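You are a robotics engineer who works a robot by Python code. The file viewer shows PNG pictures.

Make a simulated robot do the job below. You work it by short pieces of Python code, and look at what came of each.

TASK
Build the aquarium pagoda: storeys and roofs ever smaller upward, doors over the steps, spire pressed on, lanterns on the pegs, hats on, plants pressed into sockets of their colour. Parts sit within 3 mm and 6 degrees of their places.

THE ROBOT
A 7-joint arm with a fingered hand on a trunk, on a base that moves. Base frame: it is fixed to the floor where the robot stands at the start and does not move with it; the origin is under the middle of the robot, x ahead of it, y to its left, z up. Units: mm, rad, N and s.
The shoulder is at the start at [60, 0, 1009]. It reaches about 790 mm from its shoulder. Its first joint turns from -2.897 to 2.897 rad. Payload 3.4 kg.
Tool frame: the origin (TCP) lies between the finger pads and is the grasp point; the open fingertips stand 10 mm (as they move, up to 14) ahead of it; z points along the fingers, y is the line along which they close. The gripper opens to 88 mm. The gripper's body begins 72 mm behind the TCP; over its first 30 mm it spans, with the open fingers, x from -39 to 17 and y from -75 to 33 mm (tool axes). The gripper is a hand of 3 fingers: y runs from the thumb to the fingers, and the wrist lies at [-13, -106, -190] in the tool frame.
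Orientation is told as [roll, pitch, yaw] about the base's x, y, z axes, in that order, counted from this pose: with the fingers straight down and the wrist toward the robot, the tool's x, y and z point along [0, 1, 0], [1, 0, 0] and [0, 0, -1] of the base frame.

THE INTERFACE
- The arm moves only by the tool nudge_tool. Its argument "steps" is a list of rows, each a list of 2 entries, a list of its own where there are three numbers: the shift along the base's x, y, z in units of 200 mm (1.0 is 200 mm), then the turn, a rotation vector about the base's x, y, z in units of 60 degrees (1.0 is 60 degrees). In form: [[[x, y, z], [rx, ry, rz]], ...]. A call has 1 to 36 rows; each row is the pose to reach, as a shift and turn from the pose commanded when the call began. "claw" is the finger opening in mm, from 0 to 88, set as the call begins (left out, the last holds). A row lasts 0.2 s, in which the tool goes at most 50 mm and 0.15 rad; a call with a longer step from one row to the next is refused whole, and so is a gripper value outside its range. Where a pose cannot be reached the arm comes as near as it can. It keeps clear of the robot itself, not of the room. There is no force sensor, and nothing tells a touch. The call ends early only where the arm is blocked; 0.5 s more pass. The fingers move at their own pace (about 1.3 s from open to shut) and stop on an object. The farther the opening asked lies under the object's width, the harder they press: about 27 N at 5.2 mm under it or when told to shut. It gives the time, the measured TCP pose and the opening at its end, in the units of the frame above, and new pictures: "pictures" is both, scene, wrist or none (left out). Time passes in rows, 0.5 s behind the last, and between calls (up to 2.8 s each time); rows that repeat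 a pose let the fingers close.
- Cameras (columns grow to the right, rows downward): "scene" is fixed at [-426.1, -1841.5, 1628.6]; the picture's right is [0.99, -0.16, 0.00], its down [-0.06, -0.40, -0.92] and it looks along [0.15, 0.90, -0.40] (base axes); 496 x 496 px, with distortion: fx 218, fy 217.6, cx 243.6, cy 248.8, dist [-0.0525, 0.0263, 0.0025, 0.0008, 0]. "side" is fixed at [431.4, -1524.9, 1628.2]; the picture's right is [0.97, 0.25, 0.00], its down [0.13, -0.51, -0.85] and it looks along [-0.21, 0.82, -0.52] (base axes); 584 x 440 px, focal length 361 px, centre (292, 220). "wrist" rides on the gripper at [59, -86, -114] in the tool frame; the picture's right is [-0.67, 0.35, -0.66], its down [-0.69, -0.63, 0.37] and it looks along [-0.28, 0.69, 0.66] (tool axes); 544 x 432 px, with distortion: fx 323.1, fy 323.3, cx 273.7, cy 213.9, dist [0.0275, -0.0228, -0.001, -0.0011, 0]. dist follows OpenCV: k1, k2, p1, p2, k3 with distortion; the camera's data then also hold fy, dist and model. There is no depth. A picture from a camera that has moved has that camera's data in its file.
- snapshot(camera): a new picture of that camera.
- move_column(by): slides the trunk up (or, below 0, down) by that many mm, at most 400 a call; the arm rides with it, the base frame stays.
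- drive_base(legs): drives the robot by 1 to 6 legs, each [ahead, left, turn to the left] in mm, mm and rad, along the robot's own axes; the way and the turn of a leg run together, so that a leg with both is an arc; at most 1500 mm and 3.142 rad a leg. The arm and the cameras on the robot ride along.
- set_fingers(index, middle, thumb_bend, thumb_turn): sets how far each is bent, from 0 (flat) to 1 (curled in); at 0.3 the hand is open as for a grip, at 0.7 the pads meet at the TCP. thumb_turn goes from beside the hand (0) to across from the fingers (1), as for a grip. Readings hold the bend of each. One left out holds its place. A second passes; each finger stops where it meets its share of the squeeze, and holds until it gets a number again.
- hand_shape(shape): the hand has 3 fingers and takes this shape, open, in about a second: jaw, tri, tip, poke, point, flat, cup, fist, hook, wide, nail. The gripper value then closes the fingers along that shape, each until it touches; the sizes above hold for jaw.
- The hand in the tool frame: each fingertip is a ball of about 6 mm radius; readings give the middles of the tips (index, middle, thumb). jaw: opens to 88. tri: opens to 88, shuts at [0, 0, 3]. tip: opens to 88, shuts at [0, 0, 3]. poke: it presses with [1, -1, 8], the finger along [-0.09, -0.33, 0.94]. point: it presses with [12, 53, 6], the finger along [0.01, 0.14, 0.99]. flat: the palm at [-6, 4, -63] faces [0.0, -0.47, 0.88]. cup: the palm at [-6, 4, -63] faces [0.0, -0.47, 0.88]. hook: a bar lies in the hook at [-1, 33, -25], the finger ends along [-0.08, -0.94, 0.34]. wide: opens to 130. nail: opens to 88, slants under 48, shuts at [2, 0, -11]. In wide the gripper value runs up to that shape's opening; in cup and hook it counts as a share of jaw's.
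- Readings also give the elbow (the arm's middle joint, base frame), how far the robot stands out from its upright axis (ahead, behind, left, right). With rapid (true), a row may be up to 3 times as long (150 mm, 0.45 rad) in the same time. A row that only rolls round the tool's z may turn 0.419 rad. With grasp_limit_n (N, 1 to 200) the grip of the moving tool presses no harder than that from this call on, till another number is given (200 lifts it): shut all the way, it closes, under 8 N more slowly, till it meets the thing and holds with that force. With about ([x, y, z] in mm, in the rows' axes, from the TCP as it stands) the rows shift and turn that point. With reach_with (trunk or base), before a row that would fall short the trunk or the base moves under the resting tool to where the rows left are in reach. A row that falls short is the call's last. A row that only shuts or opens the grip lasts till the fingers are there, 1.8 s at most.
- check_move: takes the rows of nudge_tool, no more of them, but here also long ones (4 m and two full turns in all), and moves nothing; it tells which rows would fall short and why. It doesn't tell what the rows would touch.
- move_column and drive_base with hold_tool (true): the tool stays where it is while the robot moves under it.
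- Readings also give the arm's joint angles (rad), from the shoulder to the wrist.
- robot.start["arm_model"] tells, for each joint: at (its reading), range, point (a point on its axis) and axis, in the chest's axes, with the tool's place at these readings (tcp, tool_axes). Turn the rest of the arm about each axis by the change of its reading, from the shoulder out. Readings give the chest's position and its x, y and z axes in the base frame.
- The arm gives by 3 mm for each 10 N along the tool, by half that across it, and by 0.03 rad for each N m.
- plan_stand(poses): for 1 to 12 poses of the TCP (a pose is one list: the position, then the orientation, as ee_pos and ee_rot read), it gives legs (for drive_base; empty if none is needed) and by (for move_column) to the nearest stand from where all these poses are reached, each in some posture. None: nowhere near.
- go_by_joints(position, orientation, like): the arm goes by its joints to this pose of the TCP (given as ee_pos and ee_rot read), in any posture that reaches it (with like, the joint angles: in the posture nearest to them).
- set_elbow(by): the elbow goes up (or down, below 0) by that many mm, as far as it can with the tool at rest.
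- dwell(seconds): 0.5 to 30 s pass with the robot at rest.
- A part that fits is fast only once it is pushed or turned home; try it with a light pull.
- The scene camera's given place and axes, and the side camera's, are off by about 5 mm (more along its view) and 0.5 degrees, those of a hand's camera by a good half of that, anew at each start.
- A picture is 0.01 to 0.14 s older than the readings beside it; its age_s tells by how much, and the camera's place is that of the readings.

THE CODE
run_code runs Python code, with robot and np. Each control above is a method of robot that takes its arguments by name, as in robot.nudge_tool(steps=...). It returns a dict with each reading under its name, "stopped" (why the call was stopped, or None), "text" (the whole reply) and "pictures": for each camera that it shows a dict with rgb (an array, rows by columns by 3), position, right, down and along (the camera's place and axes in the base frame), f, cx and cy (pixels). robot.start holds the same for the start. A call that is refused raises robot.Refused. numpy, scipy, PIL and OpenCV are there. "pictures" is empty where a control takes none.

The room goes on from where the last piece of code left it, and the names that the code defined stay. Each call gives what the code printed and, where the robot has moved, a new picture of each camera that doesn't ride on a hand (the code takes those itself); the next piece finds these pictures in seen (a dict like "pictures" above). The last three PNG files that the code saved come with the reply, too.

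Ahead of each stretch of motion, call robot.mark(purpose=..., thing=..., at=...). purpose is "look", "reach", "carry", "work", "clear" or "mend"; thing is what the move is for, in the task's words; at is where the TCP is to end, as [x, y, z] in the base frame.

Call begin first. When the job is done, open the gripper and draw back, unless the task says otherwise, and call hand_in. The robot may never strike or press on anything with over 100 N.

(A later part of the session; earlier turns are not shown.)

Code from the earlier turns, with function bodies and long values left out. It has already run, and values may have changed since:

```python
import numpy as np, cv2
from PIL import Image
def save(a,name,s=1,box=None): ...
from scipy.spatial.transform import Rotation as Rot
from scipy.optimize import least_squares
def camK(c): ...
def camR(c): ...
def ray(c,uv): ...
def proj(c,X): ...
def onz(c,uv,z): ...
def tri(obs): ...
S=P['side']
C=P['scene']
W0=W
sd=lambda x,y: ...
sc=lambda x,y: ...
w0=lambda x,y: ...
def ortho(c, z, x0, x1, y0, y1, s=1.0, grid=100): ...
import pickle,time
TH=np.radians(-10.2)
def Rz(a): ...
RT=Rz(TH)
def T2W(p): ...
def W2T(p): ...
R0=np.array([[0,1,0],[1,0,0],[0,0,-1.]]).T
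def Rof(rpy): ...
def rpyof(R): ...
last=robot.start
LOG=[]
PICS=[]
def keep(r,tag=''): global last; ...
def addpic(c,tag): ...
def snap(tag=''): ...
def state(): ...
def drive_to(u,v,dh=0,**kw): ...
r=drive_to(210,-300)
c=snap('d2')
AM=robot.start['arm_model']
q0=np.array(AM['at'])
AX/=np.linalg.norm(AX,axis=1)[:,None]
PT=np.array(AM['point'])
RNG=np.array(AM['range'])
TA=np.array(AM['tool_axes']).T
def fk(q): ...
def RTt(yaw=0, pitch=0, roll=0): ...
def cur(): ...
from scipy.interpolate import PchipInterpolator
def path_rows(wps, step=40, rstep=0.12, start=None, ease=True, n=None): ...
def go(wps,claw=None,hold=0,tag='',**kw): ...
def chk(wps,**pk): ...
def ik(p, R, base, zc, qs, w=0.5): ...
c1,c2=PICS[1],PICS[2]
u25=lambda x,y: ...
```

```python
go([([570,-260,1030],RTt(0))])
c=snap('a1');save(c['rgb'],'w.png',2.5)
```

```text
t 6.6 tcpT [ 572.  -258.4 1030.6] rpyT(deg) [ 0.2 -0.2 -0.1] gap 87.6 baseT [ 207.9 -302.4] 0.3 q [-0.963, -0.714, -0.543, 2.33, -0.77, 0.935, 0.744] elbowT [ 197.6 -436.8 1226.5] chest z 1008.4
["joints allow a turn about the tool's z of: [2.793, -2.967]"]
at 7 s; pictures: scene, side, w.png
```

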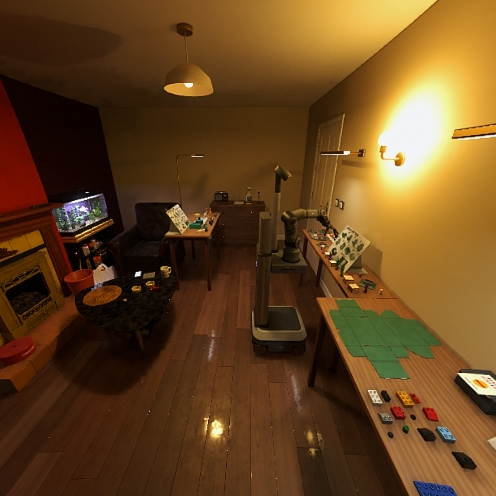

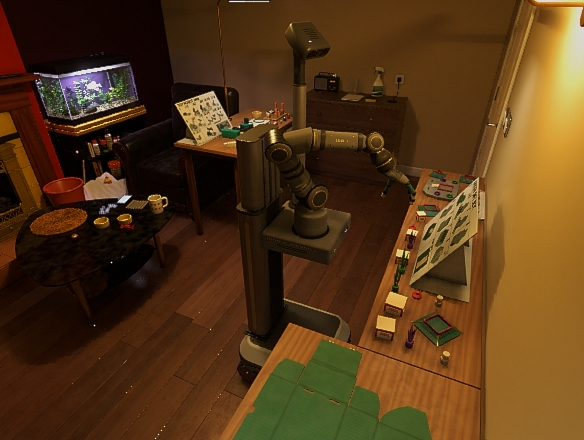

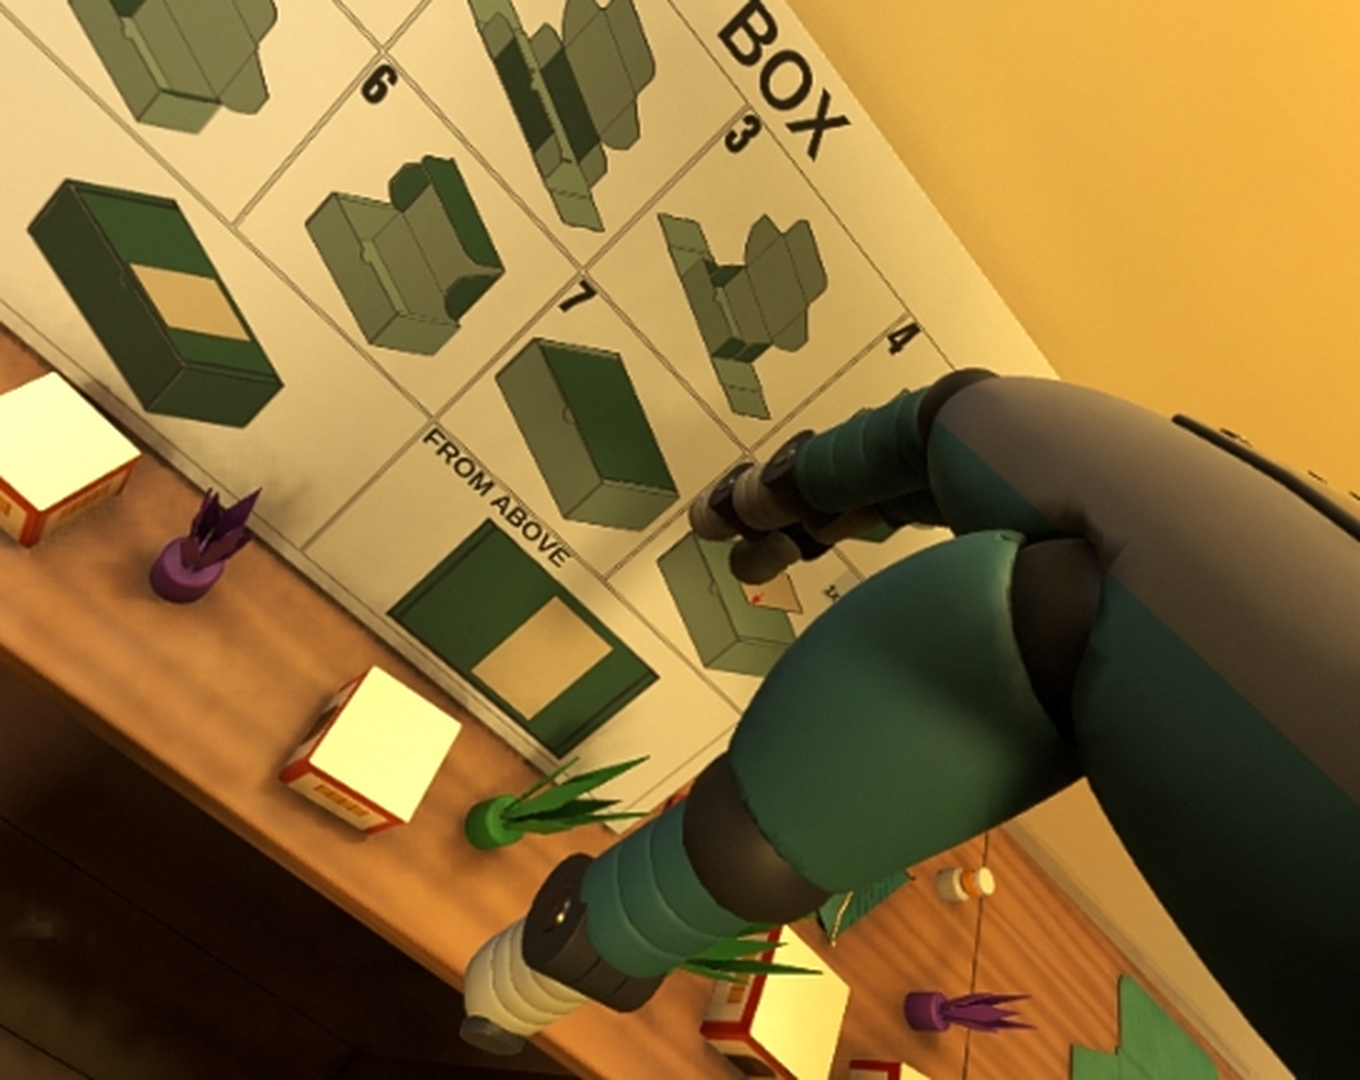

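```python
go([([605,-450,975],RTt(-35))])
c=snap('a2');save(c['rgb'],'w.png',2.5)
```

```text
t 8.4 tcpT [ 605.5 -454.9  975.6] rpyT(deg) [ -0.3   0.2 -34.8] gap 87.6 baseT [ 207.9 -302.4] 0.3 q [-0.735, -0.473, -0.949, 2.26, -0.955, 0.73, 0.932] elbowT [ 212.2 -391.3 1248.4] chest z 1008.2
["joints allow a turn about the tool's z of: [2.967, -3.491]"]
at 8 s; pictures: scene, side, w.png
```

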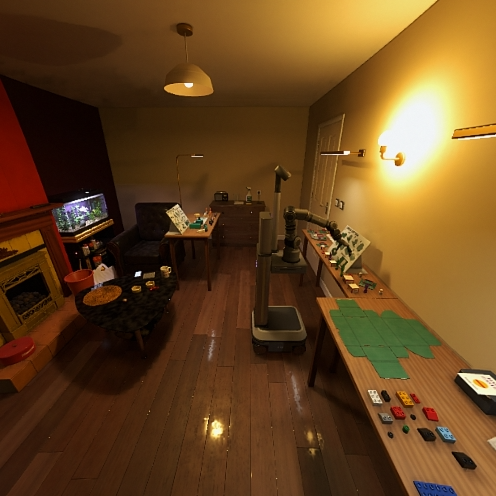

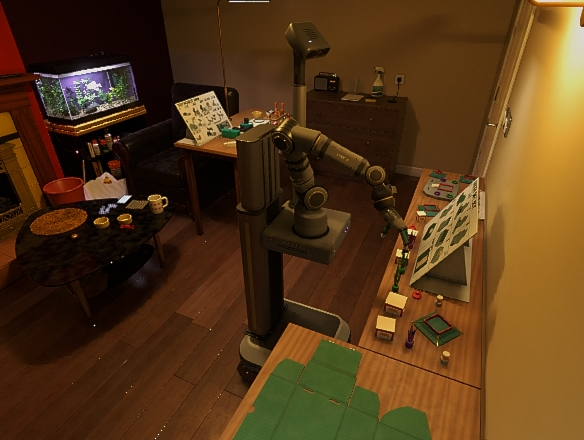

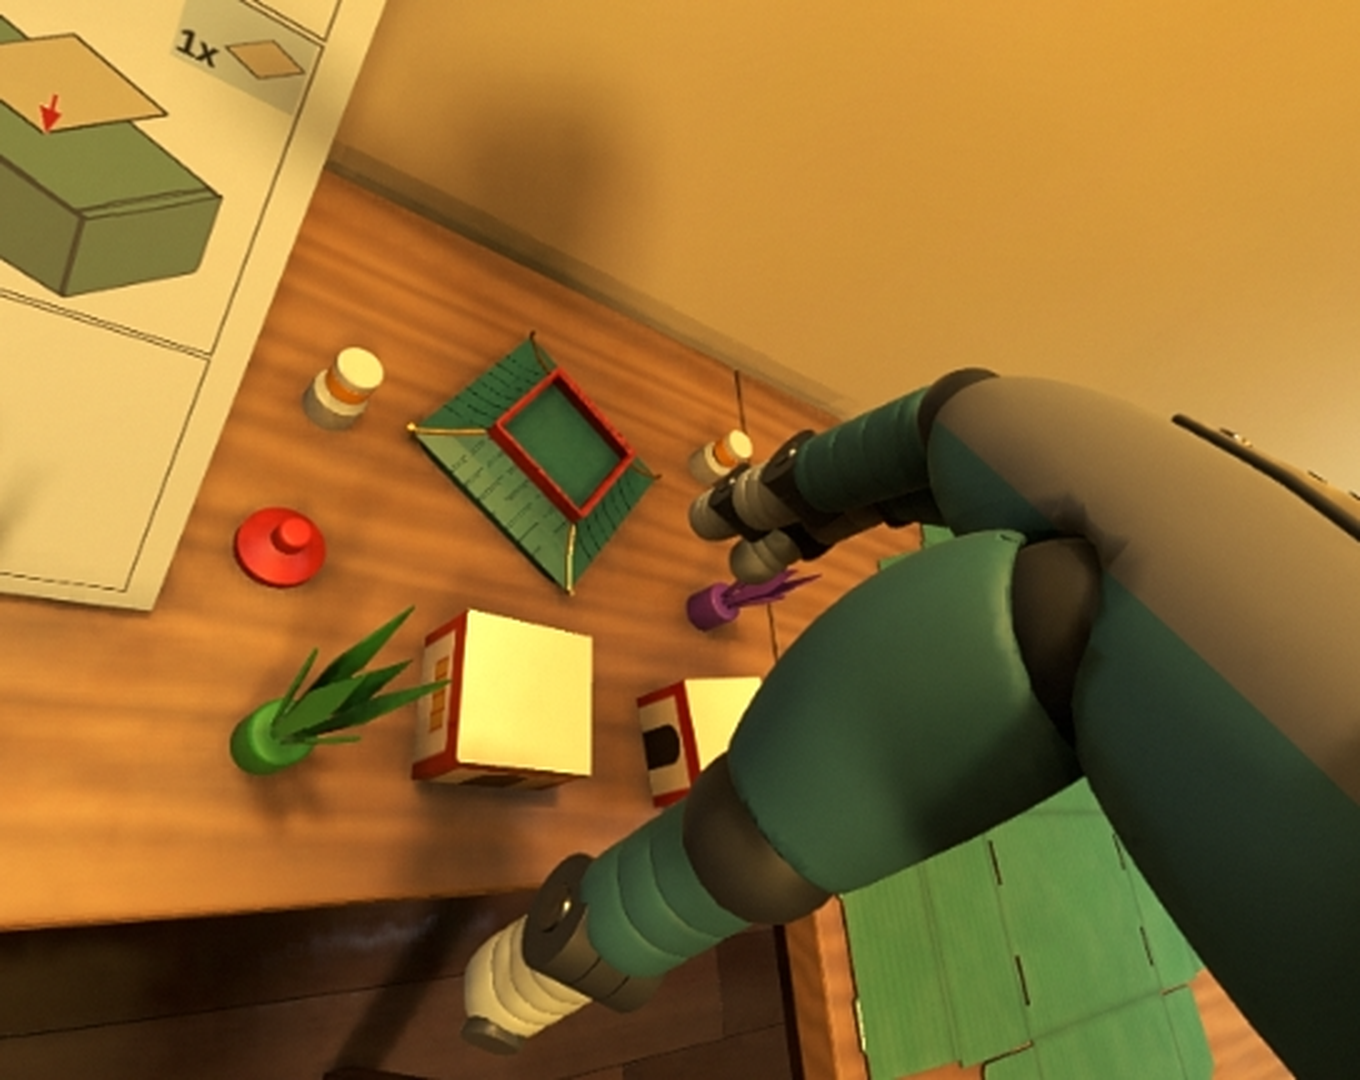

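```python
save(PICS[4]['rgb'],'w.png',10,(150,230,310,330))
save(PICS[3]['rgb'],'w2.png',10,(265,355,385,432))
a=ortho(S,800,470,620,-800,-550,4,grid=0)
save(S['rgb'],'s.png',16,(368,285,415,345))
```

```text
at 8 s; pictures: w.png, w2.png, s.png
```

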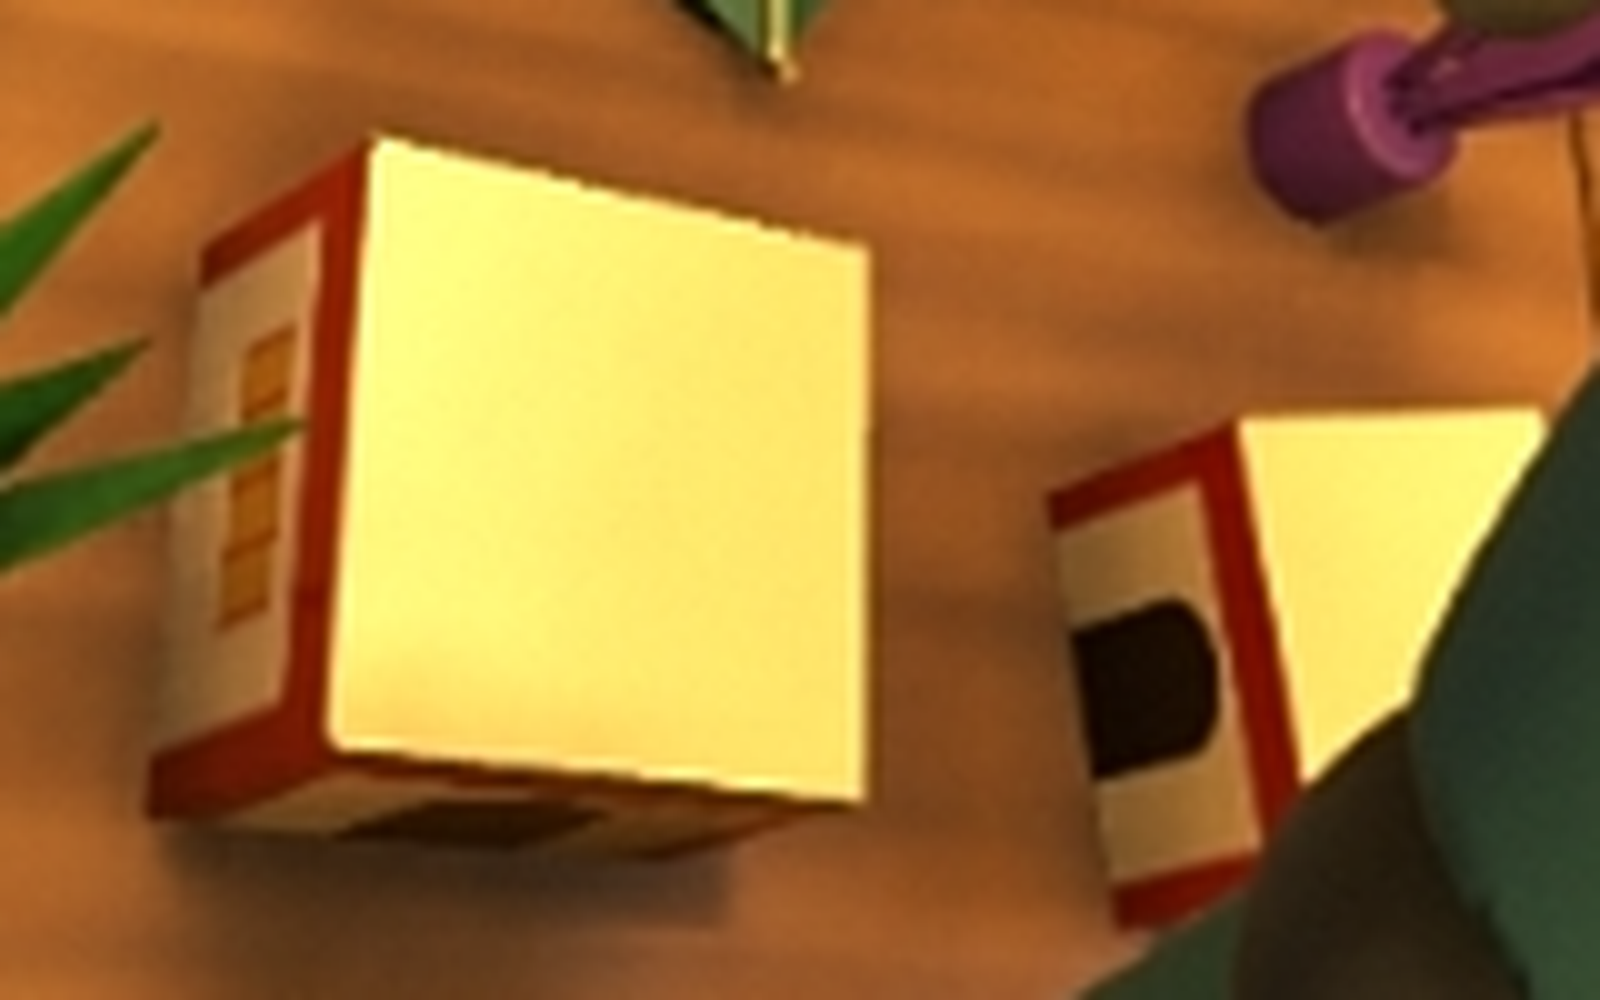

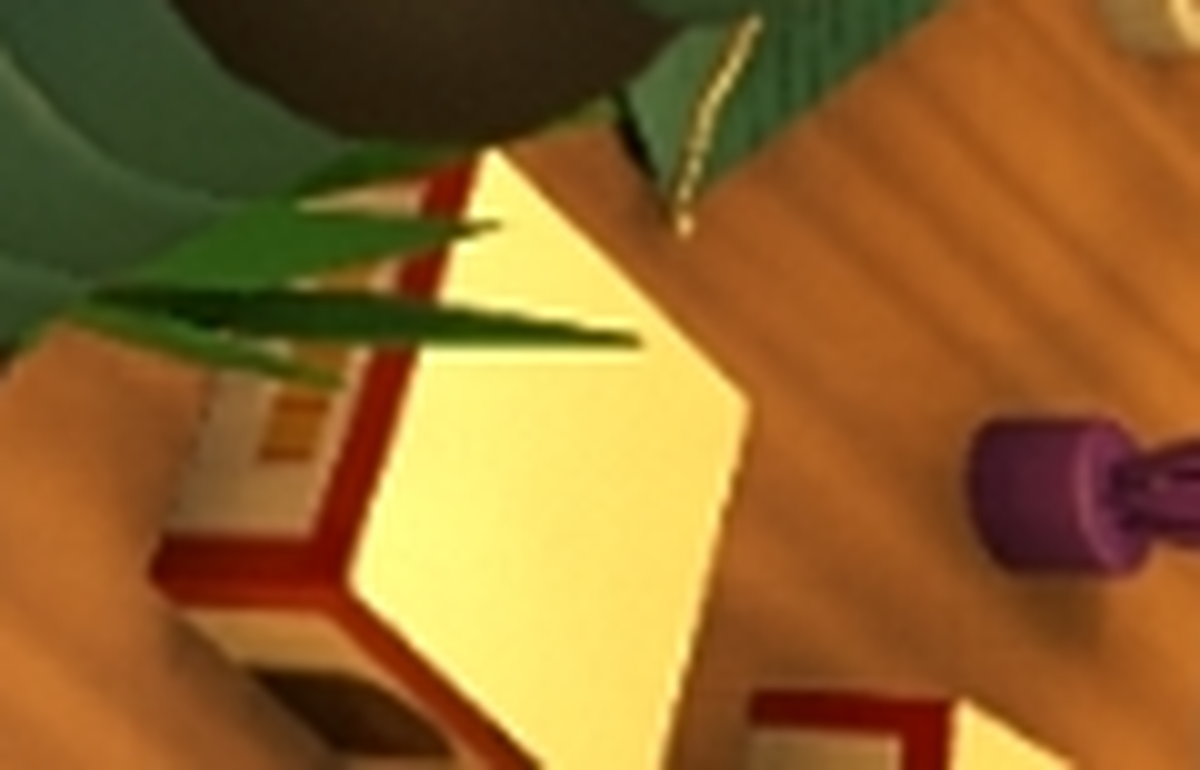

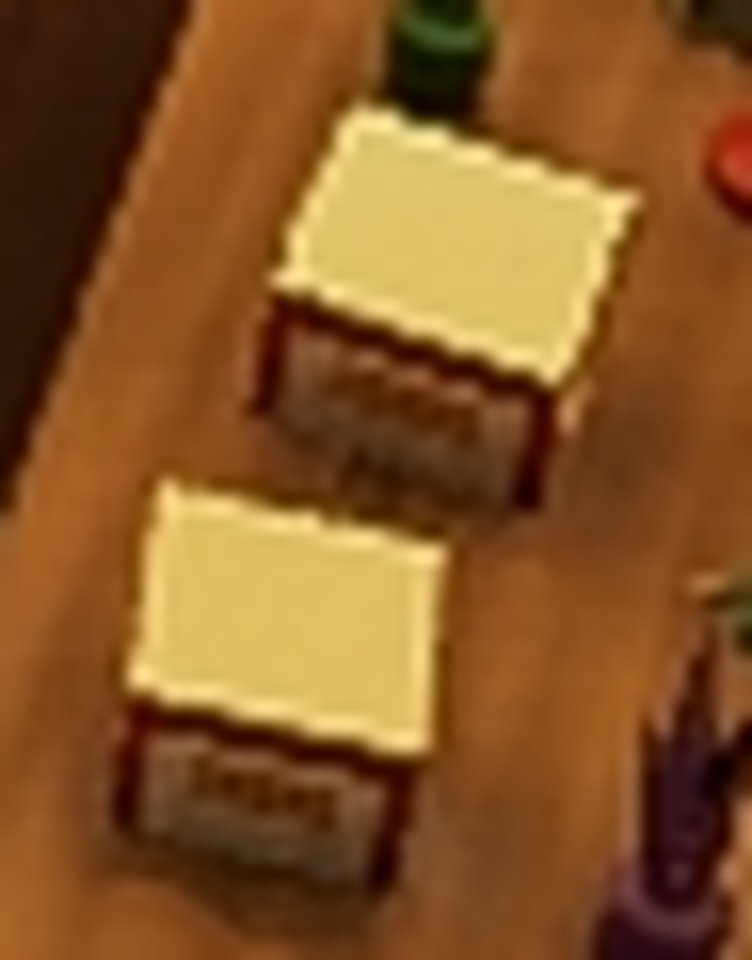

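```python
np.set_printoptions(precision=3)
for c in PICS:
    r=c['read'];R=Rof(r['ee_rot']);p=np.array(r['ee_pos'])
    print(R.T@(c['position']-p),(camR(c)@R).ravel())
np.set_printoptions(precision=1)
c=PICS[4];r=c['read'];R=Rof(r['ee_rot']);p=np.array(r['ee_pos'])
def draw(c,polys=(),pts=(),box=None,s=4,circles=(),gamma=1):
    if box is None: box=(0,0,c['rgb'].shape[1],c['rgb'].shape[0])
    im=np.array(Image.fromarray(c['rgb']).crop(box).resize((int((box[2]-box[0])*s),int((box[3]-box[1])*s)),Image.BICUBIC))
    if gamma!=1: im=(255*(im/255.)**gamma).astype('u1')
    f=lambda uv:((np.array(uv)+.5-np.array(box[:2]))*s-.5)
    for pl in polys:
        cv2.polylines(im,[np.round(f(pl)*16).astype('i4')],False,(0,255,255),1,cv2.LINE_AA,4)
    for q in pts:
        cv2.circle(im,tuple(np.round(f(q)*16).astype(int).tolist()),32,(0,255,255),-1,cv2.LINE_AA,4)
    return im
def sph(c,X,rad):
    X=np.array(X);d=X-c['position'];L=np.linalg.norm(d);d/=L;a=np.cross(d,[0,0,1.]);a/=np.linalg.norm(a);b=np.cross(d,a)
    t=np.linspace(0,2*np.pi,41);return proj(c,X+rad*(np.outer(np.cos(t),a)+np.outer(np.sin(t),b)))
pl=[sph(c,p+R@np.array(t),6) for t in r['fingertips']]
a=draw(c,pl,box=(260,170,350,250),s=9,gamma=.6);b=draw(c,pl,box=(170,352,260,432),s=9,gamma=.6)
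save(np.hstack([a,b]),'f.png')
```

```text
[  59.273  -85.    -113.619] [-0.671  0.347 -0.655 -0.685 -0.629  0.368 -0.284  0.696  0.66 ]
[  58.918  -84.622 -113.472] [-0.67   0.349 -0.655 -0.686 -0.63   0.365 -0.285  0.694  0.661]
[  57.948  -84.584 -114.259] [-0.67   0.349 -0.655 -0.685 -0.63   0.366 -0.285  0.694  0.661]
[  57.727  -86.319 -115.816] [-0.669  0.35  -0.656 -0.686 -0.63   0.363 -0.286  0.693  0.662]
[  60.406  -86.544 -113.258] [-0.67   0.349 -0.655 -0.686 -0.628  0.367 -0.283  0.696  0.66 ]
at 8 s; pictures: f.png
```

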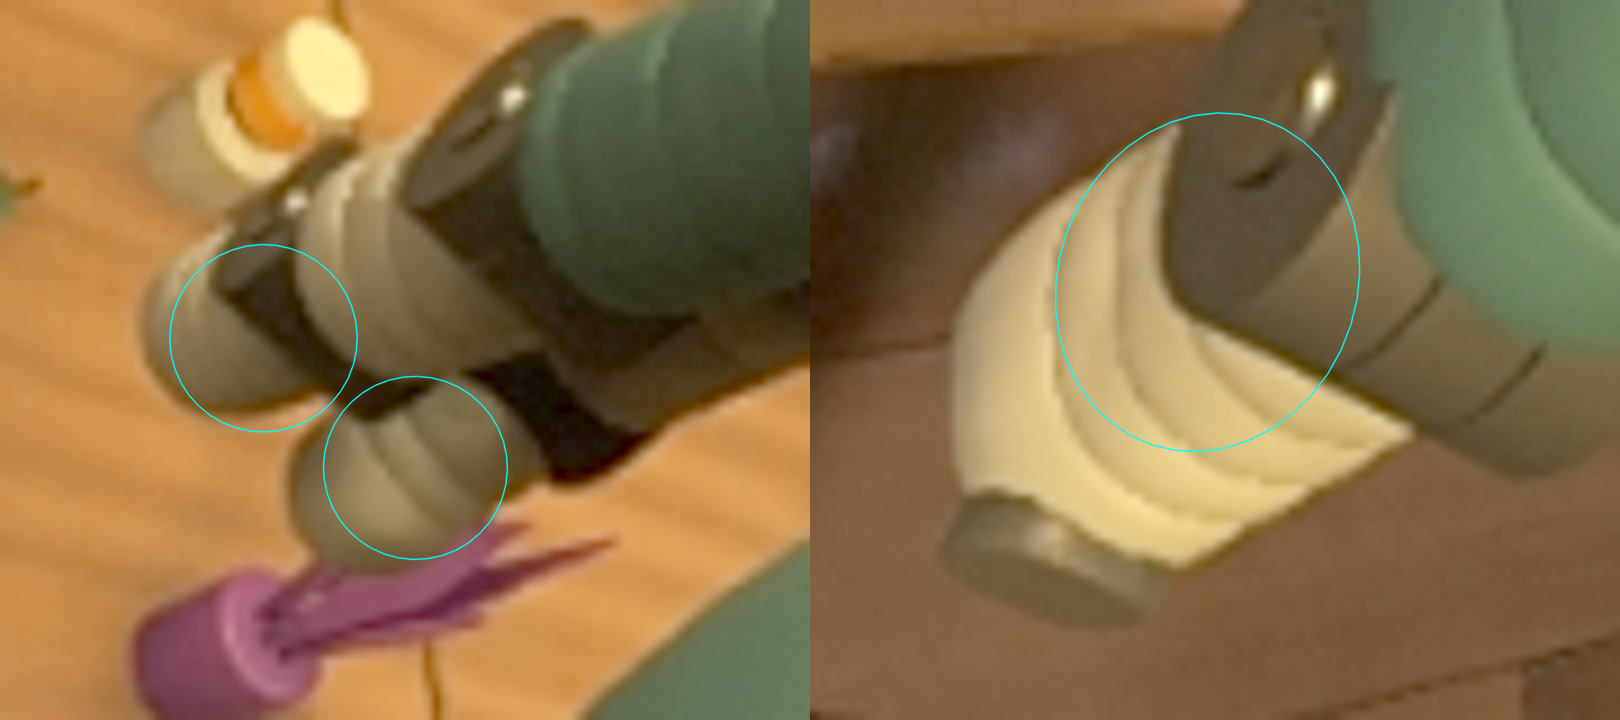

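```python
# hand mask (open hand): pixels that stay dark/green in all pictures
hm=np.zeros((432,544),'u1')
cv2.fillPoly(hm,[(np.array([(680,490),(800,420),(920,375),(965,355),(1100,380),(1360,490),(1360,1080),(1255,1080),(1075,800),(830,915),(780,940),(660,1010),(520,1070),(445,1040),(450,950),(560,850),(670,790),(720,720),(790,620),(730,600)])/2.5).astype('i4')],255)
sift=cv2.SIFT_create(contrastThreshold=0.015)
def feats(c):
    if 'kp' not in c:
        g=cv2.cvtColor(c['rgb'],cv2.COLOR_RGB2GRAY);g=(255*(g/255.)**.7).astype('u1')
        g2=cv2.resize(g,None,fx=2,fy=2,interpolation=cv2.INTER_CUBIC)
        m=cv2.resize(255-cv2.dilate(hm,np.ones((5,5),'u1')),None,fx=2,fy=2)
        k,d=sift.detectAndCompute(g2,m)
        c['kp']=(np.array([x.pt for x in k])-.25+.5)/2-.5;d=np.sqrt(d/d.sum(1,keepdims=True));c['de']=d
    return c['kp'],c['de']
def rays(c,uv):
    K,d=camK(c)
    n=cv2.undistortPointsIter(np.array(uv,float)[:,None],K,d,None,None,(3,50,1e-9))[:,0]
    v=np.c_[n,np.ones(len(n))]@camR(c);return v/np.linalg.norm(v,axis=1)[:,None]
def match(a,b,tol=4):
    ka,da=feats(a);kb,db=feats(b);ra=rays(a,ka);rb=rays(b,kb);t=b['position']-a['position']
    n=np.cross(t,ra);n/=np.linalg.norm(n,axis=1)[:,None]
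    E=np.abs(n@rb.T)*323
    D=np.sqrt(np.maximum(0,2-2*da@db.T));D2=np.where(E<tol*3,D,9)
    out=[]
    for i in range(len(ka)):
        o=np.argsort(D2[i])[:2];j=o[0]
        if D2[i,j]<.5 and D2[i,j]<.75*D2[i,o[1]] and E[i,j]<tol and D2[:,j].argmin()==i:
            X,e=tri([(a,ka[i]),(b,kb[j])]);Xt=W2T(X)
            if 560<Xt[0]<930 and 760<Xt[2]<1200: out.append((ka[i],kb[j],X,E[i,j]))
    return out
for i in range(5):
    for j in range(i+1,5):
        m=match(PICS[i],PICS[j])
        if m: print(i,j,len(m),np.median([x[3] for x in m]))
```

```text
0 1 86 0.5879411976876224
0 2 16 0.6025027921908099
0 3 18 0.5463303731186295
1 2 55 0.3400584222634404
1 3 26 0.5031430393040812
2 3 31 0.6856973476070337
2 4 8 1.5165887862248733
3 4 4 3.1615028381872854
at 8 s; pictures: none, as the robot has not moved
```

```python
def z(box,s): return lambda x,y:(box[0]+x/s-.5,box[1]+y/s-.5)
f4=z((150,230),10);f3=z((265,355),10);c3,c4=PICS[3],PICS[4]
for n,a,b in [('top +u+v',(487,146),(374,135)),('top +u-v',(752,403),(870,249)),('top -u+v',(348,583),(329,746)),('bot -u+v',(149,575),(147,815)),('roof tip',(684,228),(786,72)),('s2 top',(960,700),(1239,420)),('s2 bot',(750,692),(1048,495)),('leaf',(642,343),(306,424))]:
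    X,e=tri([(c3,f3(*a)),(c4,f4(*b))]);print(n,W2T(X),e)
for zz in(812,815,818):
    q=[W2T(onz(c4,f4(*b),zz)) for b in[(374,135),(870,249),(864,802),(329,746)]]
    print(np.array(q)[:,:2].ravel(),[round(np.linalg.norm(q[i]-q[i-1]),1) for i in range(4)],np.mean(q,0))
```

```text
top +u+v [ 670.7 -490.4  829.7] [2.8, 2.8]
top +u-v [ 666.7 -545.   831.1] [2.8, 2.8]
top -u+v [ 616.8 -489.2  826.8] [2.6, 2.6]
bot -u+v [ 616.5 -488.9  792.1] [2.7, 2.7]
roof tip [ 695.9 -553.4  804.8] [2.9, 2.9]
s2 top [ 654.1 -595.8  829.5] [3.1, 3.1]
s2 bot [ 654.9 -599.5  790.7] [3.2, 3.2]
leaf [ 621.5 -447.4  905.1] [2.4, 2.4]
[ 680.5 -498.6  676.6 -557.7  617.9 -553.8  621.8 -495.4] [np.float64(58.8), np.float64(59.2), np.float64(58.9), np.float64(58.5)] [ 649.2 -526.4  812. ]
[ 679.3 -497.1  675.4 -555.5  617.3 -551.6  621.2 -493.9] [np.float64(58.2), np.float64(58.6), np.float64(58.2), np.float64(57.9)] [ 648.3 -524.5  815. ]
[ 678.1 -495.5  674.3 -553.3  616.8 -549.5  620.7 -492.3] [np.float64(57.5), np.float64(57.9), np.float64(57.6), np.float64(57.3)] [ 647.5 -522.7  818. ]
at 8 s; pictures: none, as the robot has not moved
```

```python
from scipy.sparse import lil_matrix
CT=np.mean([Rof(c['read']['ee_rot']).T@(c['position']-np.array(c['read']['ee_pos'])) for c in PICS],0)
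CR=Rot.from_matrix([camR(c)@Rof(c['read']['ee_rot']) for c in PICS]).mean().as_matrix()  # cam<-tool
print(CT,CR)
CT=np.array([59.,-85.6,-114.])
def corr(c,he,dp=np.zeros(6)):
    R=camR(c);Rt=R.T@CR  # tool axes in world
    p=np.array(c['position'])+Rt@he[:3]+dp[:3]
    Rn=(Rot.from_rotvec(dp[3:]).as_matrix()@Rt@Rot.from_rotvec(he[3:]).as_matrix()@CR.T).T
    d=dict(c);d.update(position=p,right=Rn[0],down=Rn[1],along=Rn[2]);return d
def fastproj(c,X):
    K,d=camK(c);Xc=(np.atleast_2d(X)-c['position'])@np.array([c['right'],c['down'],c['along']]).T
    xn=Xc[:,0]/Xc[:,2];yn=Xc[:,1]/Xc[:,2];r2=xn**2+yn**2
    rad=1+d[0]*r2+d[1]*r2**2+d[4]*r2**3
    return np.c_[K[0,0]*(xn*rad+2*d[2]*xn*yn+d[3]*(r2+2*xn**2))+K[0,2],K[1,1]*(yn*rad+d[2]*(r2+2*yn**2)+2*d[3]*xn*yn)+K[1,2]]
def pairres(a,b,ua,ub):
    ra=rays(a,ua);rb=rays(b,ub);t=b['position']-a['position']
    na=np.cross(t,ra);nb=np.cross(t,rb)
    return np.sum(na*rb,1)/np.sqrt((np.sum(na**2,1)+np.sum(nb**2,1)))*323
PAIRS={}
for i in range(5):
    for j in range(i+1,5):
        m=match(PICS[i],PICS[j],8)
        if len(m)>3: PAIRS[i,j]=[np.array([x[0] for x in m]),np.array([x[1] for x in m])]
man=[((487,146),(374,135)),((752,403),(870,249)),((348,583),(329,746)),((149,575),(147,815)),((684,228),(786,72)),((960,700),(1239,420)),((750,692),(1048,495)),((642,343),(306,424))]
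PAIRS[3,4]=[np.vstack([PAIRS[3,4][0],[f3(*a) for a,b in man]]),np.vstack([PAIRS[3,4][1],[f4(*b) for a,b in man]])]
def BA(sp,sr,ids=None):
    ids=ids or sorted({i for k in PAIRS for i in k})
    def f(x,det=False):
        cs={i:corr(PICS[i],x[:6]*[1,1,1,.001,.001,.001],x[6+6*k:12+6*k]*[1,1,1,.001,.001,.001]) for k,i in enumerate(ids)}
        rr={k:pairres(cs[k[0]],cs[k[1]],*v) for k,v in PAIRS.items()}
        if det: return rr
        r=np.concatenate(list(rr.values()))/.35
        r=np.sign(r)*np.sqrt(4*np.log1p(r**2/4))
        return np.r_[r,x[:3]/2.5,x[3:6]/5,(x[6:].reshape(-1,6)/[sp,sp,sp,sr,sr,sr]).ravel()]
    s=least_squares(f,np.zeros(6+6*len(ids)))
    cov=np.linalg.inv(s.jac.T@s.jac)
    print('cost',s.cost,'he',s.x[:6],'+-',np.sqrt(np.diag(cov))[:6])
    print({k:(len(v),round(float(np.median(np.abs(v))),2)) for k,v in f(s.x,True).items()})
    return s.x
x=BA(.01,.01);x=BA(1,1.5);print(x[6:].reshape(-1,6))
```

```text
[  58.9  -85.4 -114.1] [[-0.7  0.3 -0.7]
 [-0.7 -0.6  0.4]
 [-0.3  0.7  0.7]]
cost 230.5814466886751 he [-2.7 11.1  0.3  1.  -0.7  1.6] +- [1.  1.3 2.5 1.4 0.8 0.6]
{(0, 1): (81, 0.31), (0, 2): (13, 0.23), (0, 3): (18, 0.22), (1, 2): (45, 0.3), (1, 3): (25, 0.15), (2, 3): (23, 0.22), (2, 4): (6, 0.31), (3, 4): (22, 0.33)}
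cost 205.14544243139827 he [-1.3  3.1  0.  -1.1  0.7 -1.4] +- [2.1 2.1 2.5 3.4 1.9 2.2]
{(0, 1): (81, 0.3), (0, 2): (13, 0.22), (0, 3): (18, 0.26), (1, 2): (45, 0.24), (1, 3): (25, 0.12), (2, 3): (23, 0.17), (2, 4): (6, 0.11), (3, 4): (22, 0.15)}
[[-0.   0.1  0.  -0.3  0.3 -0.2]
 [-0.  -0.5  0.1  0.2  0.1 -0.4]
 [-0.3  0.7 -0.3  0.  -0.3  0.4]
 [ 1.   0.3 -0.3  0.6 -0.8  2. ]
 [-0.7 -0.6  0.5 -0.1  0.7 -1.7]]
at 8 s; pictures: none, as the robot has not moved
```

```python
go([([630,-505,940],RTt(-17)),([643,-519,875],RTt(-4))])
c=snap('s1 hover');save(c['rgb'],'w.png',2.5)
```

```text
t 10.1 tcpT [ 640.9 -517.1  875.3] rpyT(deg) [ 0.   0.3 -4.1] gap 87.6 baseT [ 207.9 -302.4] 0.3 q [-1.288, -0.826, -1.737, 2.08, -1.052, 0.482, 0.175] elbowT [ 245.6 -500.2 1180.6] chest z 1008.6
["joints allow a turn about the tool's z of: [2.967, -2.967]"]
at 10 s; pictures: scene, side, w.png
```

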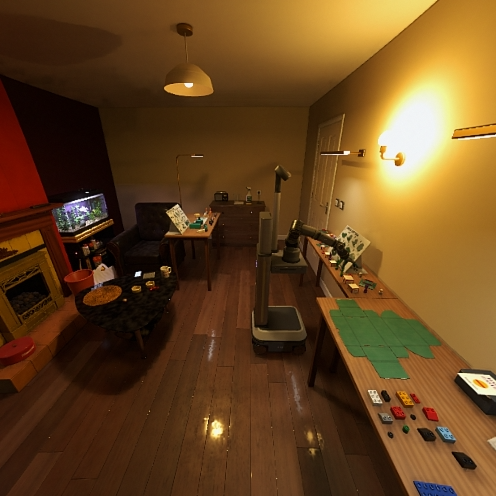

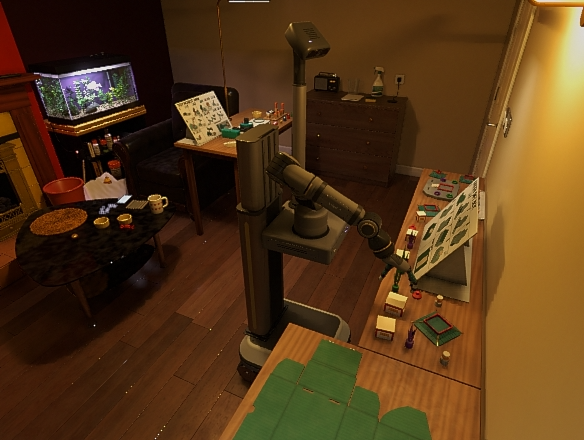

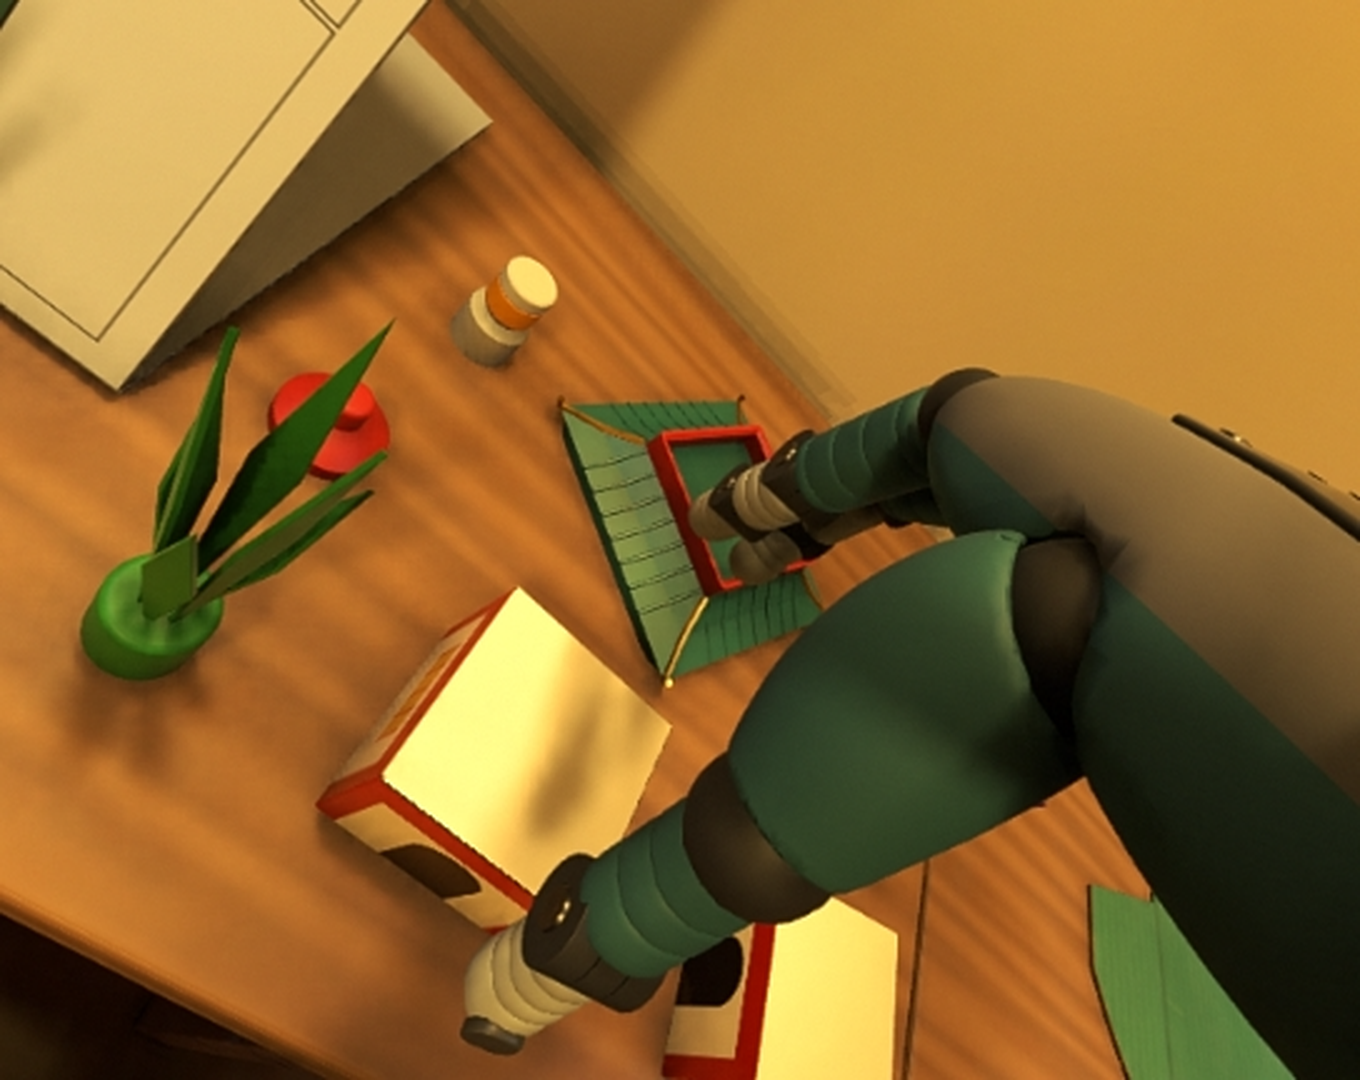

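```python
src=r'''
from scipy.ndimage import map_coordinates,gaussian_filter
def cT(c):
    R=camR(c)@RT;d=dict(c);d.update(position=W2T(c['position']),right=R[0],down=R[1],along=R[2]);return d
V={}   # values
def vec(g,n,keys): return np.array([g[n+'.'+k] for k in keys])
DP=['x','y','z','a','b','c'];SC=np.array([1,1,1,.001,.001,.001])
def cam(i,g=None):
    g=V if g is None else g
    c=PICS[i]
    if 'T' not in c: c['T']=cT({k:v for k,v in c.items() if k!='T'})
    he=np.array([g.get('he.'+k,0.) for k in DP])*SC;dp=np.array([g.get('c%d.%s'%(i,k),0.) for k in DP])*SC
    T=c['T'];R=np.array([T['right'],T['down'],T['along']]);Rt=R.T@CR
    p=T['position']+Rt@he[:3]+dp[:3]
    Rn=(cv2.Rodrigues(dp[3:])[0]@Rt@cv2.Rodrigues(he[3:])[0]@CR.T).T
    d=dict(T);d.update(position=p,right=Rn[0],down=Rn[1],along=Rn[2]);return d
def toolpose(i,g=None):
    g=V if g is None else g
    c=cam(i,g);he=np.array([g.get('he.'+k,0.) for k in DP])*SC
    Rt=np.array([c['right'],c['down'],c['along']]).T@CR@cv2.Rodrigues(he[3:])[0].T
    return c['position']-Rt@(CT+he[:3]),Rt
def pose(n,g,i=None):
    p=np.array([g[n+'.x'],g[n+'.y'],g[n+'.z']])
    R=cv2.Rodrigues(np.radians([g.get(n+'.rx',0.),g.get(n+'.ry',0.),0.]))[0]@cv2.Rodrigues(np.array([0,0,np.radians(g.get(n+'.yaw',0.))]))[0]
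    if n.startswith('h'):   # held: pose in the upright hand frame (x to the fingers, y to the camera's side, z up)
        tp,Rt=toolpose(i,g);Rh=Rt@R0.T;return tp+Rh@p,Rh@R
    return p,R
DIRS=np.array([[1,0,0],[0,1,0],[-1,0,0],[0,-1,0.]]);UP=np.array([0,0,1.])
TT=np.linspace(.1,.9,12)
def seg(a,b,t=TT): return a+np.outer(t,b-a),np.tile(b-a,(len(t),1))
# an edge set is (points, tangents, visible) in the part's frame; e = eye in the part's frame
def sq(w,z,e,mode):
    out=[]
    for k in range(4):
        n=DIRS[k];t=DIRS[(k+1)%4];m=n*w/2+UP*z;P,T=seg(m-t*w/2,m+t*w/2)
        f=(e-m)@n/np.linalg.norm(e-m)
        vis={'all':abs(f)>.0,'front':f>.08,'back':f<-.08}[mode]
        out.append((P,T,np.full(len(P),vis)))
    return out
def verts(w,z0,z1,e):
    out=[]
    for k in range(4):
        n=DIRS[k];t=DIRS[(k+1)%4];m=(n+t)*w/2;P,T=seg(m+UP*z0,m+UP*z1,TT[::2])
        a=(e-m)@n>0;b=(e-m)@t>0
        out.append((P,T,np.full(len(P),a!=b)))
    return out
AN=np.linspace(0,2*np.pi,32,endpoint=False)
def circ(r,z,e,mode,c=(0,0)):
    n=np.c_[np.cos(AN),np.sin(AN),0*AN];P=n*r+np.array([c[0],c[1],z]);T=np.c_[-n[:,1],n[:,0],0*AN]
    d=e-P;f=np.sum(d*n,1)/np.linalg.norm(d[:,:2],axis=1)
    return [(P,T,{'all':f>-9,'front':f>.1,'back':f<-.1}[mode])]
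def sil(r0,z0,r1,z1,e,c=(0,0)):
    c=np.array([c[0],c[1],0.]);d=(e-c);L=np.hypot(d[0],d[1]);a0=np.arctan2(d[1],d[0])
    k=(r1-r0)/(z1-z0);cs=(r0+k*(d[2]-z0))/L;da=np.arccos(np.clip(cs,-1,1));out=[]
    for s in(1,-1):
        n=np.array([np.cos(a0+s*da),np.sin(a0+s*da),0]);P,T=seg(c+n*r0+UP*z0,c+n*r1+UP*z1,TT[1::2]);out.append((P,T,np.full(len(P),abs(cs)<1)))
    return out
MODELS={}
def m_storey(k,g,e):
    w,h=g[k+'.w'],g[k+'.h'];return sq(w,h,e,'all')+sq(w,0,e,'front')+verts(w,0,h,e)
def edges(n,kind,i,g,c=None):
    c=c or cam(i,g);p,R=pose(n,g,i);e=R.T@(c['position']-p)
    E=MODELS[kind](kind,g,e)
    return np.vstack([x[0] for x in E])@R.T+p,np.vstack([x[1] for x in E])@R.T,np.concatenate([x[2] for x in E])
def prep(i):
    c=PICS[i]
    if 'fl' not in c: c['fl']=gaussian_filter(255*(c['rgb']/255.)**.8,(.5,.5,0))
    return c['fl']
def find(i,n,kind,rad,g,thr=6):
    c=cam(i,g);P,T,vis=edges(n,kind,i,g,c);T=T/np.linalg.norm(T,axis=1)[:,None]
    u=fastproj(c,P);t=fastproj(c,P+.1*T)-u;t/=np.linalg.norm(t,axis=1)[:,None];nn=np.c_[-t[:,1],t[:,0]]
    vis=vis&(u[:,0]>3)&(u[:,0]<540)&(u[:,1]>3)&(u[:,1]<428)&((P-c['position'])@c['along']>20)
    m=PICS[i].get('mask',hm);ui=np.clip(np.round(u).astype(int),0,[543,431]);vis&=m[ui[:,1],ui[:,0]]==0
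    idx=np.where(vis)[0]
    if len(idx)==0: return idx,np.zeros((0,2)),np.zeros((0,2))
    s=np.arange(-rad-.5,rad+.51,.125);im=prep(i)
    Q=u[idx,None,None]+s[None,:,None,None]*nn[idx,None,None]+np.array([-1.,0,1])[None,None,:,None]*t[idx,None,None]
    pr=np.stack([map_coordinates(im[...,ch],[Q[...,1],Q[...,0]],order=1,mode='nearest').mean(2) for ch in range(3)],-1)
    G=np.linalg.norm(pr[:,8:]-pr[:,:-8],axis=2);s2=s[4:-4]
    oi=[];oq=[]
    for k in range(len(idx)):
        gk=G[k];pk=np.where((gk[1:-1]>=gk[:-2])&(gk[1:-1]>gk[2:])&(gk[1:-1]>thr))[0]+1
        if len(pk)==0: continue
        j=pk[np.argmax(np.sqrt(gk[pk])*np.exp(-.5*(s2[pk]/(.7*rad))**2))]
        lo,hi=max(0,j-5),min(len(gk),j+6);w=np.maximum(gk[lo:hi]-.75*gk[j],0)
        oi.append(idx[k]);oq.append(u[idx[k]]+nn[idx[k]]*(w@s2[lo:hi]/w.sum()))
    oi=np.array(oi,int);return oi,np.array(oq).reshape(-1,2),nn[oi]
def fit(obs,free,cams=(),pairs=(),rads=(6,3,2,1.5),pts=(),sp=1.,sr=2.,he=False,quiet=False,extra=None):
    # obs: (pic,name,kind); free: {key: sigma of the prior about its present value}; pts: (pic,name,f(g)->local point,uv)
    free=dict(free);mu={k:V[k] for k in free}
    for i in cams:
        for k in DP: key='c%d.%s'%(i,k);free[key]=sp if k in 'xyz' else sr;mu[key]=0.;V.setdefault(key,0.)
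    if he:
        for k in DP: key='he.'+k;free[key]=2. if k in 'xyz' else 4.;mu[key]=0.;V.setdefault(key,0.)
    ks=list(free);sg=np.array([free[k] for k in ks]);m0=np.array([mu[k] for k in ks])
    for rad in rads:
        D=[(i,n,kind)+find(i,n,kind,rad,V) for i,n,kind in obs] if rad else []
        def res(x,det=False):
            g=dict(V);g.update(zip(ks,x));cs={};out=[]
            def C(i):
                if i not in cs: cs[i]=cam(i,g)
                return cs[i]
            for i,n,kind,oi,oq,nn in D:
                if len(oi)==0: out.append(np.zeros(0));continue
                P=edges(n,kind,i,g,C(i))[0][oi];out.append(np.sum((fastproj(C(i),P)-oq)*nn,1))
            for k in pairs: out.append(pairres(C(k[0]),C(k[1]),*PAIRS[k]))
            if det: return out
            r=np.concatenate(out)/.5 if out else np.zeros(0);q=max(1.,(rad or 1)/2.)
            r=np.sign(r)*q*np.sqrt(np.log1p((r/q)**2))
            pr=[]
            for i,n,f,uv in pts:
                p,R=pose(n,g,i);pr.append((fastproj(C(i),p+R@np.array(f(g) if callable(f) else f,float))[0]-uv)/(.5 if not rad else 1.5))
            return np.concatenate([r,(x-m0)/sg]+pr+([np.atleast_1d(extra(g))] if extra else []))
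        s=least_squares(res,np.array([V[k] for k in ks]),method='lm',max_nfev=12*(len(ks)+1),ftol=1e-4,diff_step=None)
        V.update(zip(ks,s.x))
    sd=np.sqrt(np.diag(np.linalg.inv(s.jac.T@s.jac)))
    if not quiet:
        print('  '.join('%s=%.2f(%.2f)'%(k,V[k],e) for k,e in zip(ks,sd) if not(k[0]=='c' and k[1].isdigit())))
        print([(d[0],d[1],len(r),round(float(np.median(np.abs(r))),2) if len(r) else None) for d,r in zip(D,res(s.x,True))])
def show(i,obs,s=5,pad=14,box=None,gamma=.8,dots=True):
    c=cam(i);U=[]
    for n,kind in obs:
        P,T,vis=edges(n,kind,i,V,c);U.append(fastproj(c,P[vis]))
    U=np.vstack(U)
    if box is None: box=(int(max(0,U[:,0].min()-pad)),int(max(0,U[:,1].min()-pad)),int(min(544,U[:,0].max()+pad)),int(min(432,U[:,1].max()+pad)))
    print('box',box,'s',s)
    return draw(PICS[i],pts=U if dots else (),box=box,s=s,gamma=gamma)
def hcat(ims):
    H=max(a.shape[0] for a in ims);return np.hstack([np.pad(a,((0,H-a.shape[0]),(0,4),(0,0))) for a in ims])
def setv(n,**k): V.update({n+'.'+a:float(b) for a,b in k.items()})
def fr(n,keys,s=10): return {n+'.'+k:s for k in keys.split()}
'''
open('vis.py','w').write(src);exec(src)
for i in (3,4):
    m=match(PICS[i],PICS[5],8);print(i,len(m))
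    if len(m)>3: PAIRS[i,5]=[np.array([x[0] for x in m]),np.array([x[1] for x in m])]
MODELS['S1']=m_storey
setv('s1',x=645,y=-519,z=785,yaw=-4);setv('S1',w=56,h=40)
P_=lambda a,b,c:(lambda g:[a*g['S1.w']/2,b*g['S1.w']/2,c*g['S1.h']])
pts=[(5,'s1',P_(1,1,1),u25(519,586)),(5,'s1',P_(1,-1,1),u25(672,724)),(5,'s1',P_(-1,1,1),u25(382,777)),(5,'s1',P_(-1,1,0),u25(316,804)),
(4,'s1',P_(1,1,1),f4(374,135)),(4,'s1',P_(1,-1,1),f4(870,249)),(4,'s1',P_(-1,1,1),f4(329,746)),(4,'s1',P_(-1,1,0),f4(147,815)),
(3,'s1',P_(1,1,1),f3(487,146)),(3,'s1',P_(1,-1,1),f3(752,403)),(3,'s1',P_(-1,1,1),f3(348,583)),(3,'s1',P_(-1,1,0),f3(149,575))]
t=time.time()
fit([(i,'s1','S1') for i in(3,4,5)],{**fr('s1','x y z yaw',50),**fr('S1','w h',50)},cams=range(6),pairs=list(PAIRS),rads=(0,2,1.5),pts=pts,he=True)
print(time.time()-t)
for i in range(6): print(vec(V,'c%d'%i,DP))
save(hcat([show(i,[('s1','S1')],4) for i in(3,4,5)]),'f.png')
```

```text
3 6
4 36
s1.x=649.35(1.81)  s1.y=-524.67(1.90)  s1.z=785.90(2.62)  s1.yaw=-3.83(0.19)  S1.w=57.27(0.35)  S1.h=36.10(0.35)  he.x=-0.98(1.54)  he.y=2.27(1.58)  he.z=0.02(2.00)  he.a=-8.18(2.40)  he.b=2.86(1.61)  he.c=-1.01(1.98)
[(3, 's1', 49, 0.1), (4, 's1', 84, 0.13), (5, 's1', 67, 0.12)]
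8.658655405044556
[ 0.1 -0.  -0.2 -0.7  0.5  0.1]
[-0.  -0.1  0.4  0.  -0.4 -0.4]
[-0.2  0.4 -0.1  0.3 -0.1  0.4]
[ 0.6  0.1 -0.2  0.7 -0.9  1.4]
[-0.7 -0.9  0.5  0.2  0.1 -2. ]
[ 0.2  0.5 -0.5  0.  -1.4  0.6]
box (266, 355, 352, 432) s 4
box (150, 230, 250, 329) s 4
box (117, 223, 279, 388) s 4
at 10 s; pictures: f.png
```

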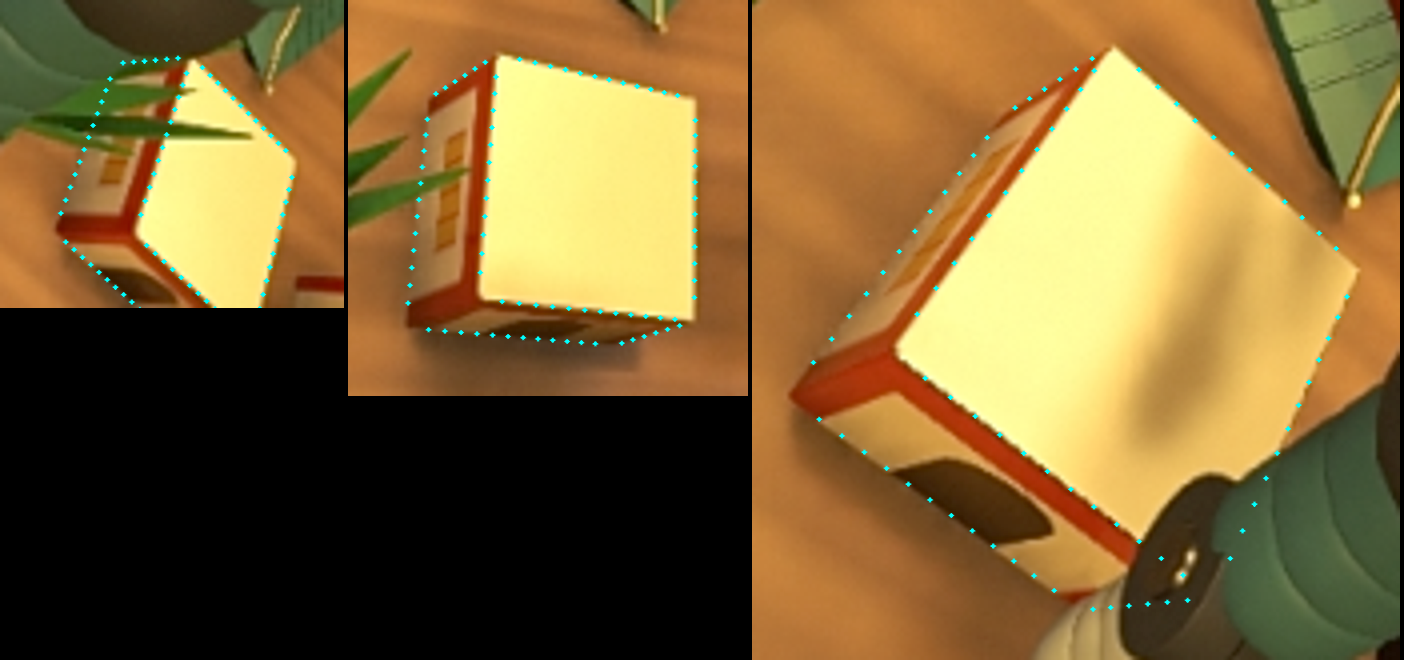

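```python
save(draw(PICS[1],box=(5,90,205,275),s=7,gamma=.85),'a.png')
save(hcat([draw(PICS[2],box=(10,135,225,340),s=6,gamma=.85)]),'b.png')
save(hcat([draw(PICS[4],box=(85,125,305,250),s=7,gamma=.85)]),'c.png')
```

```text
at 10 s; pictures: a.png, b.png, c.png
```

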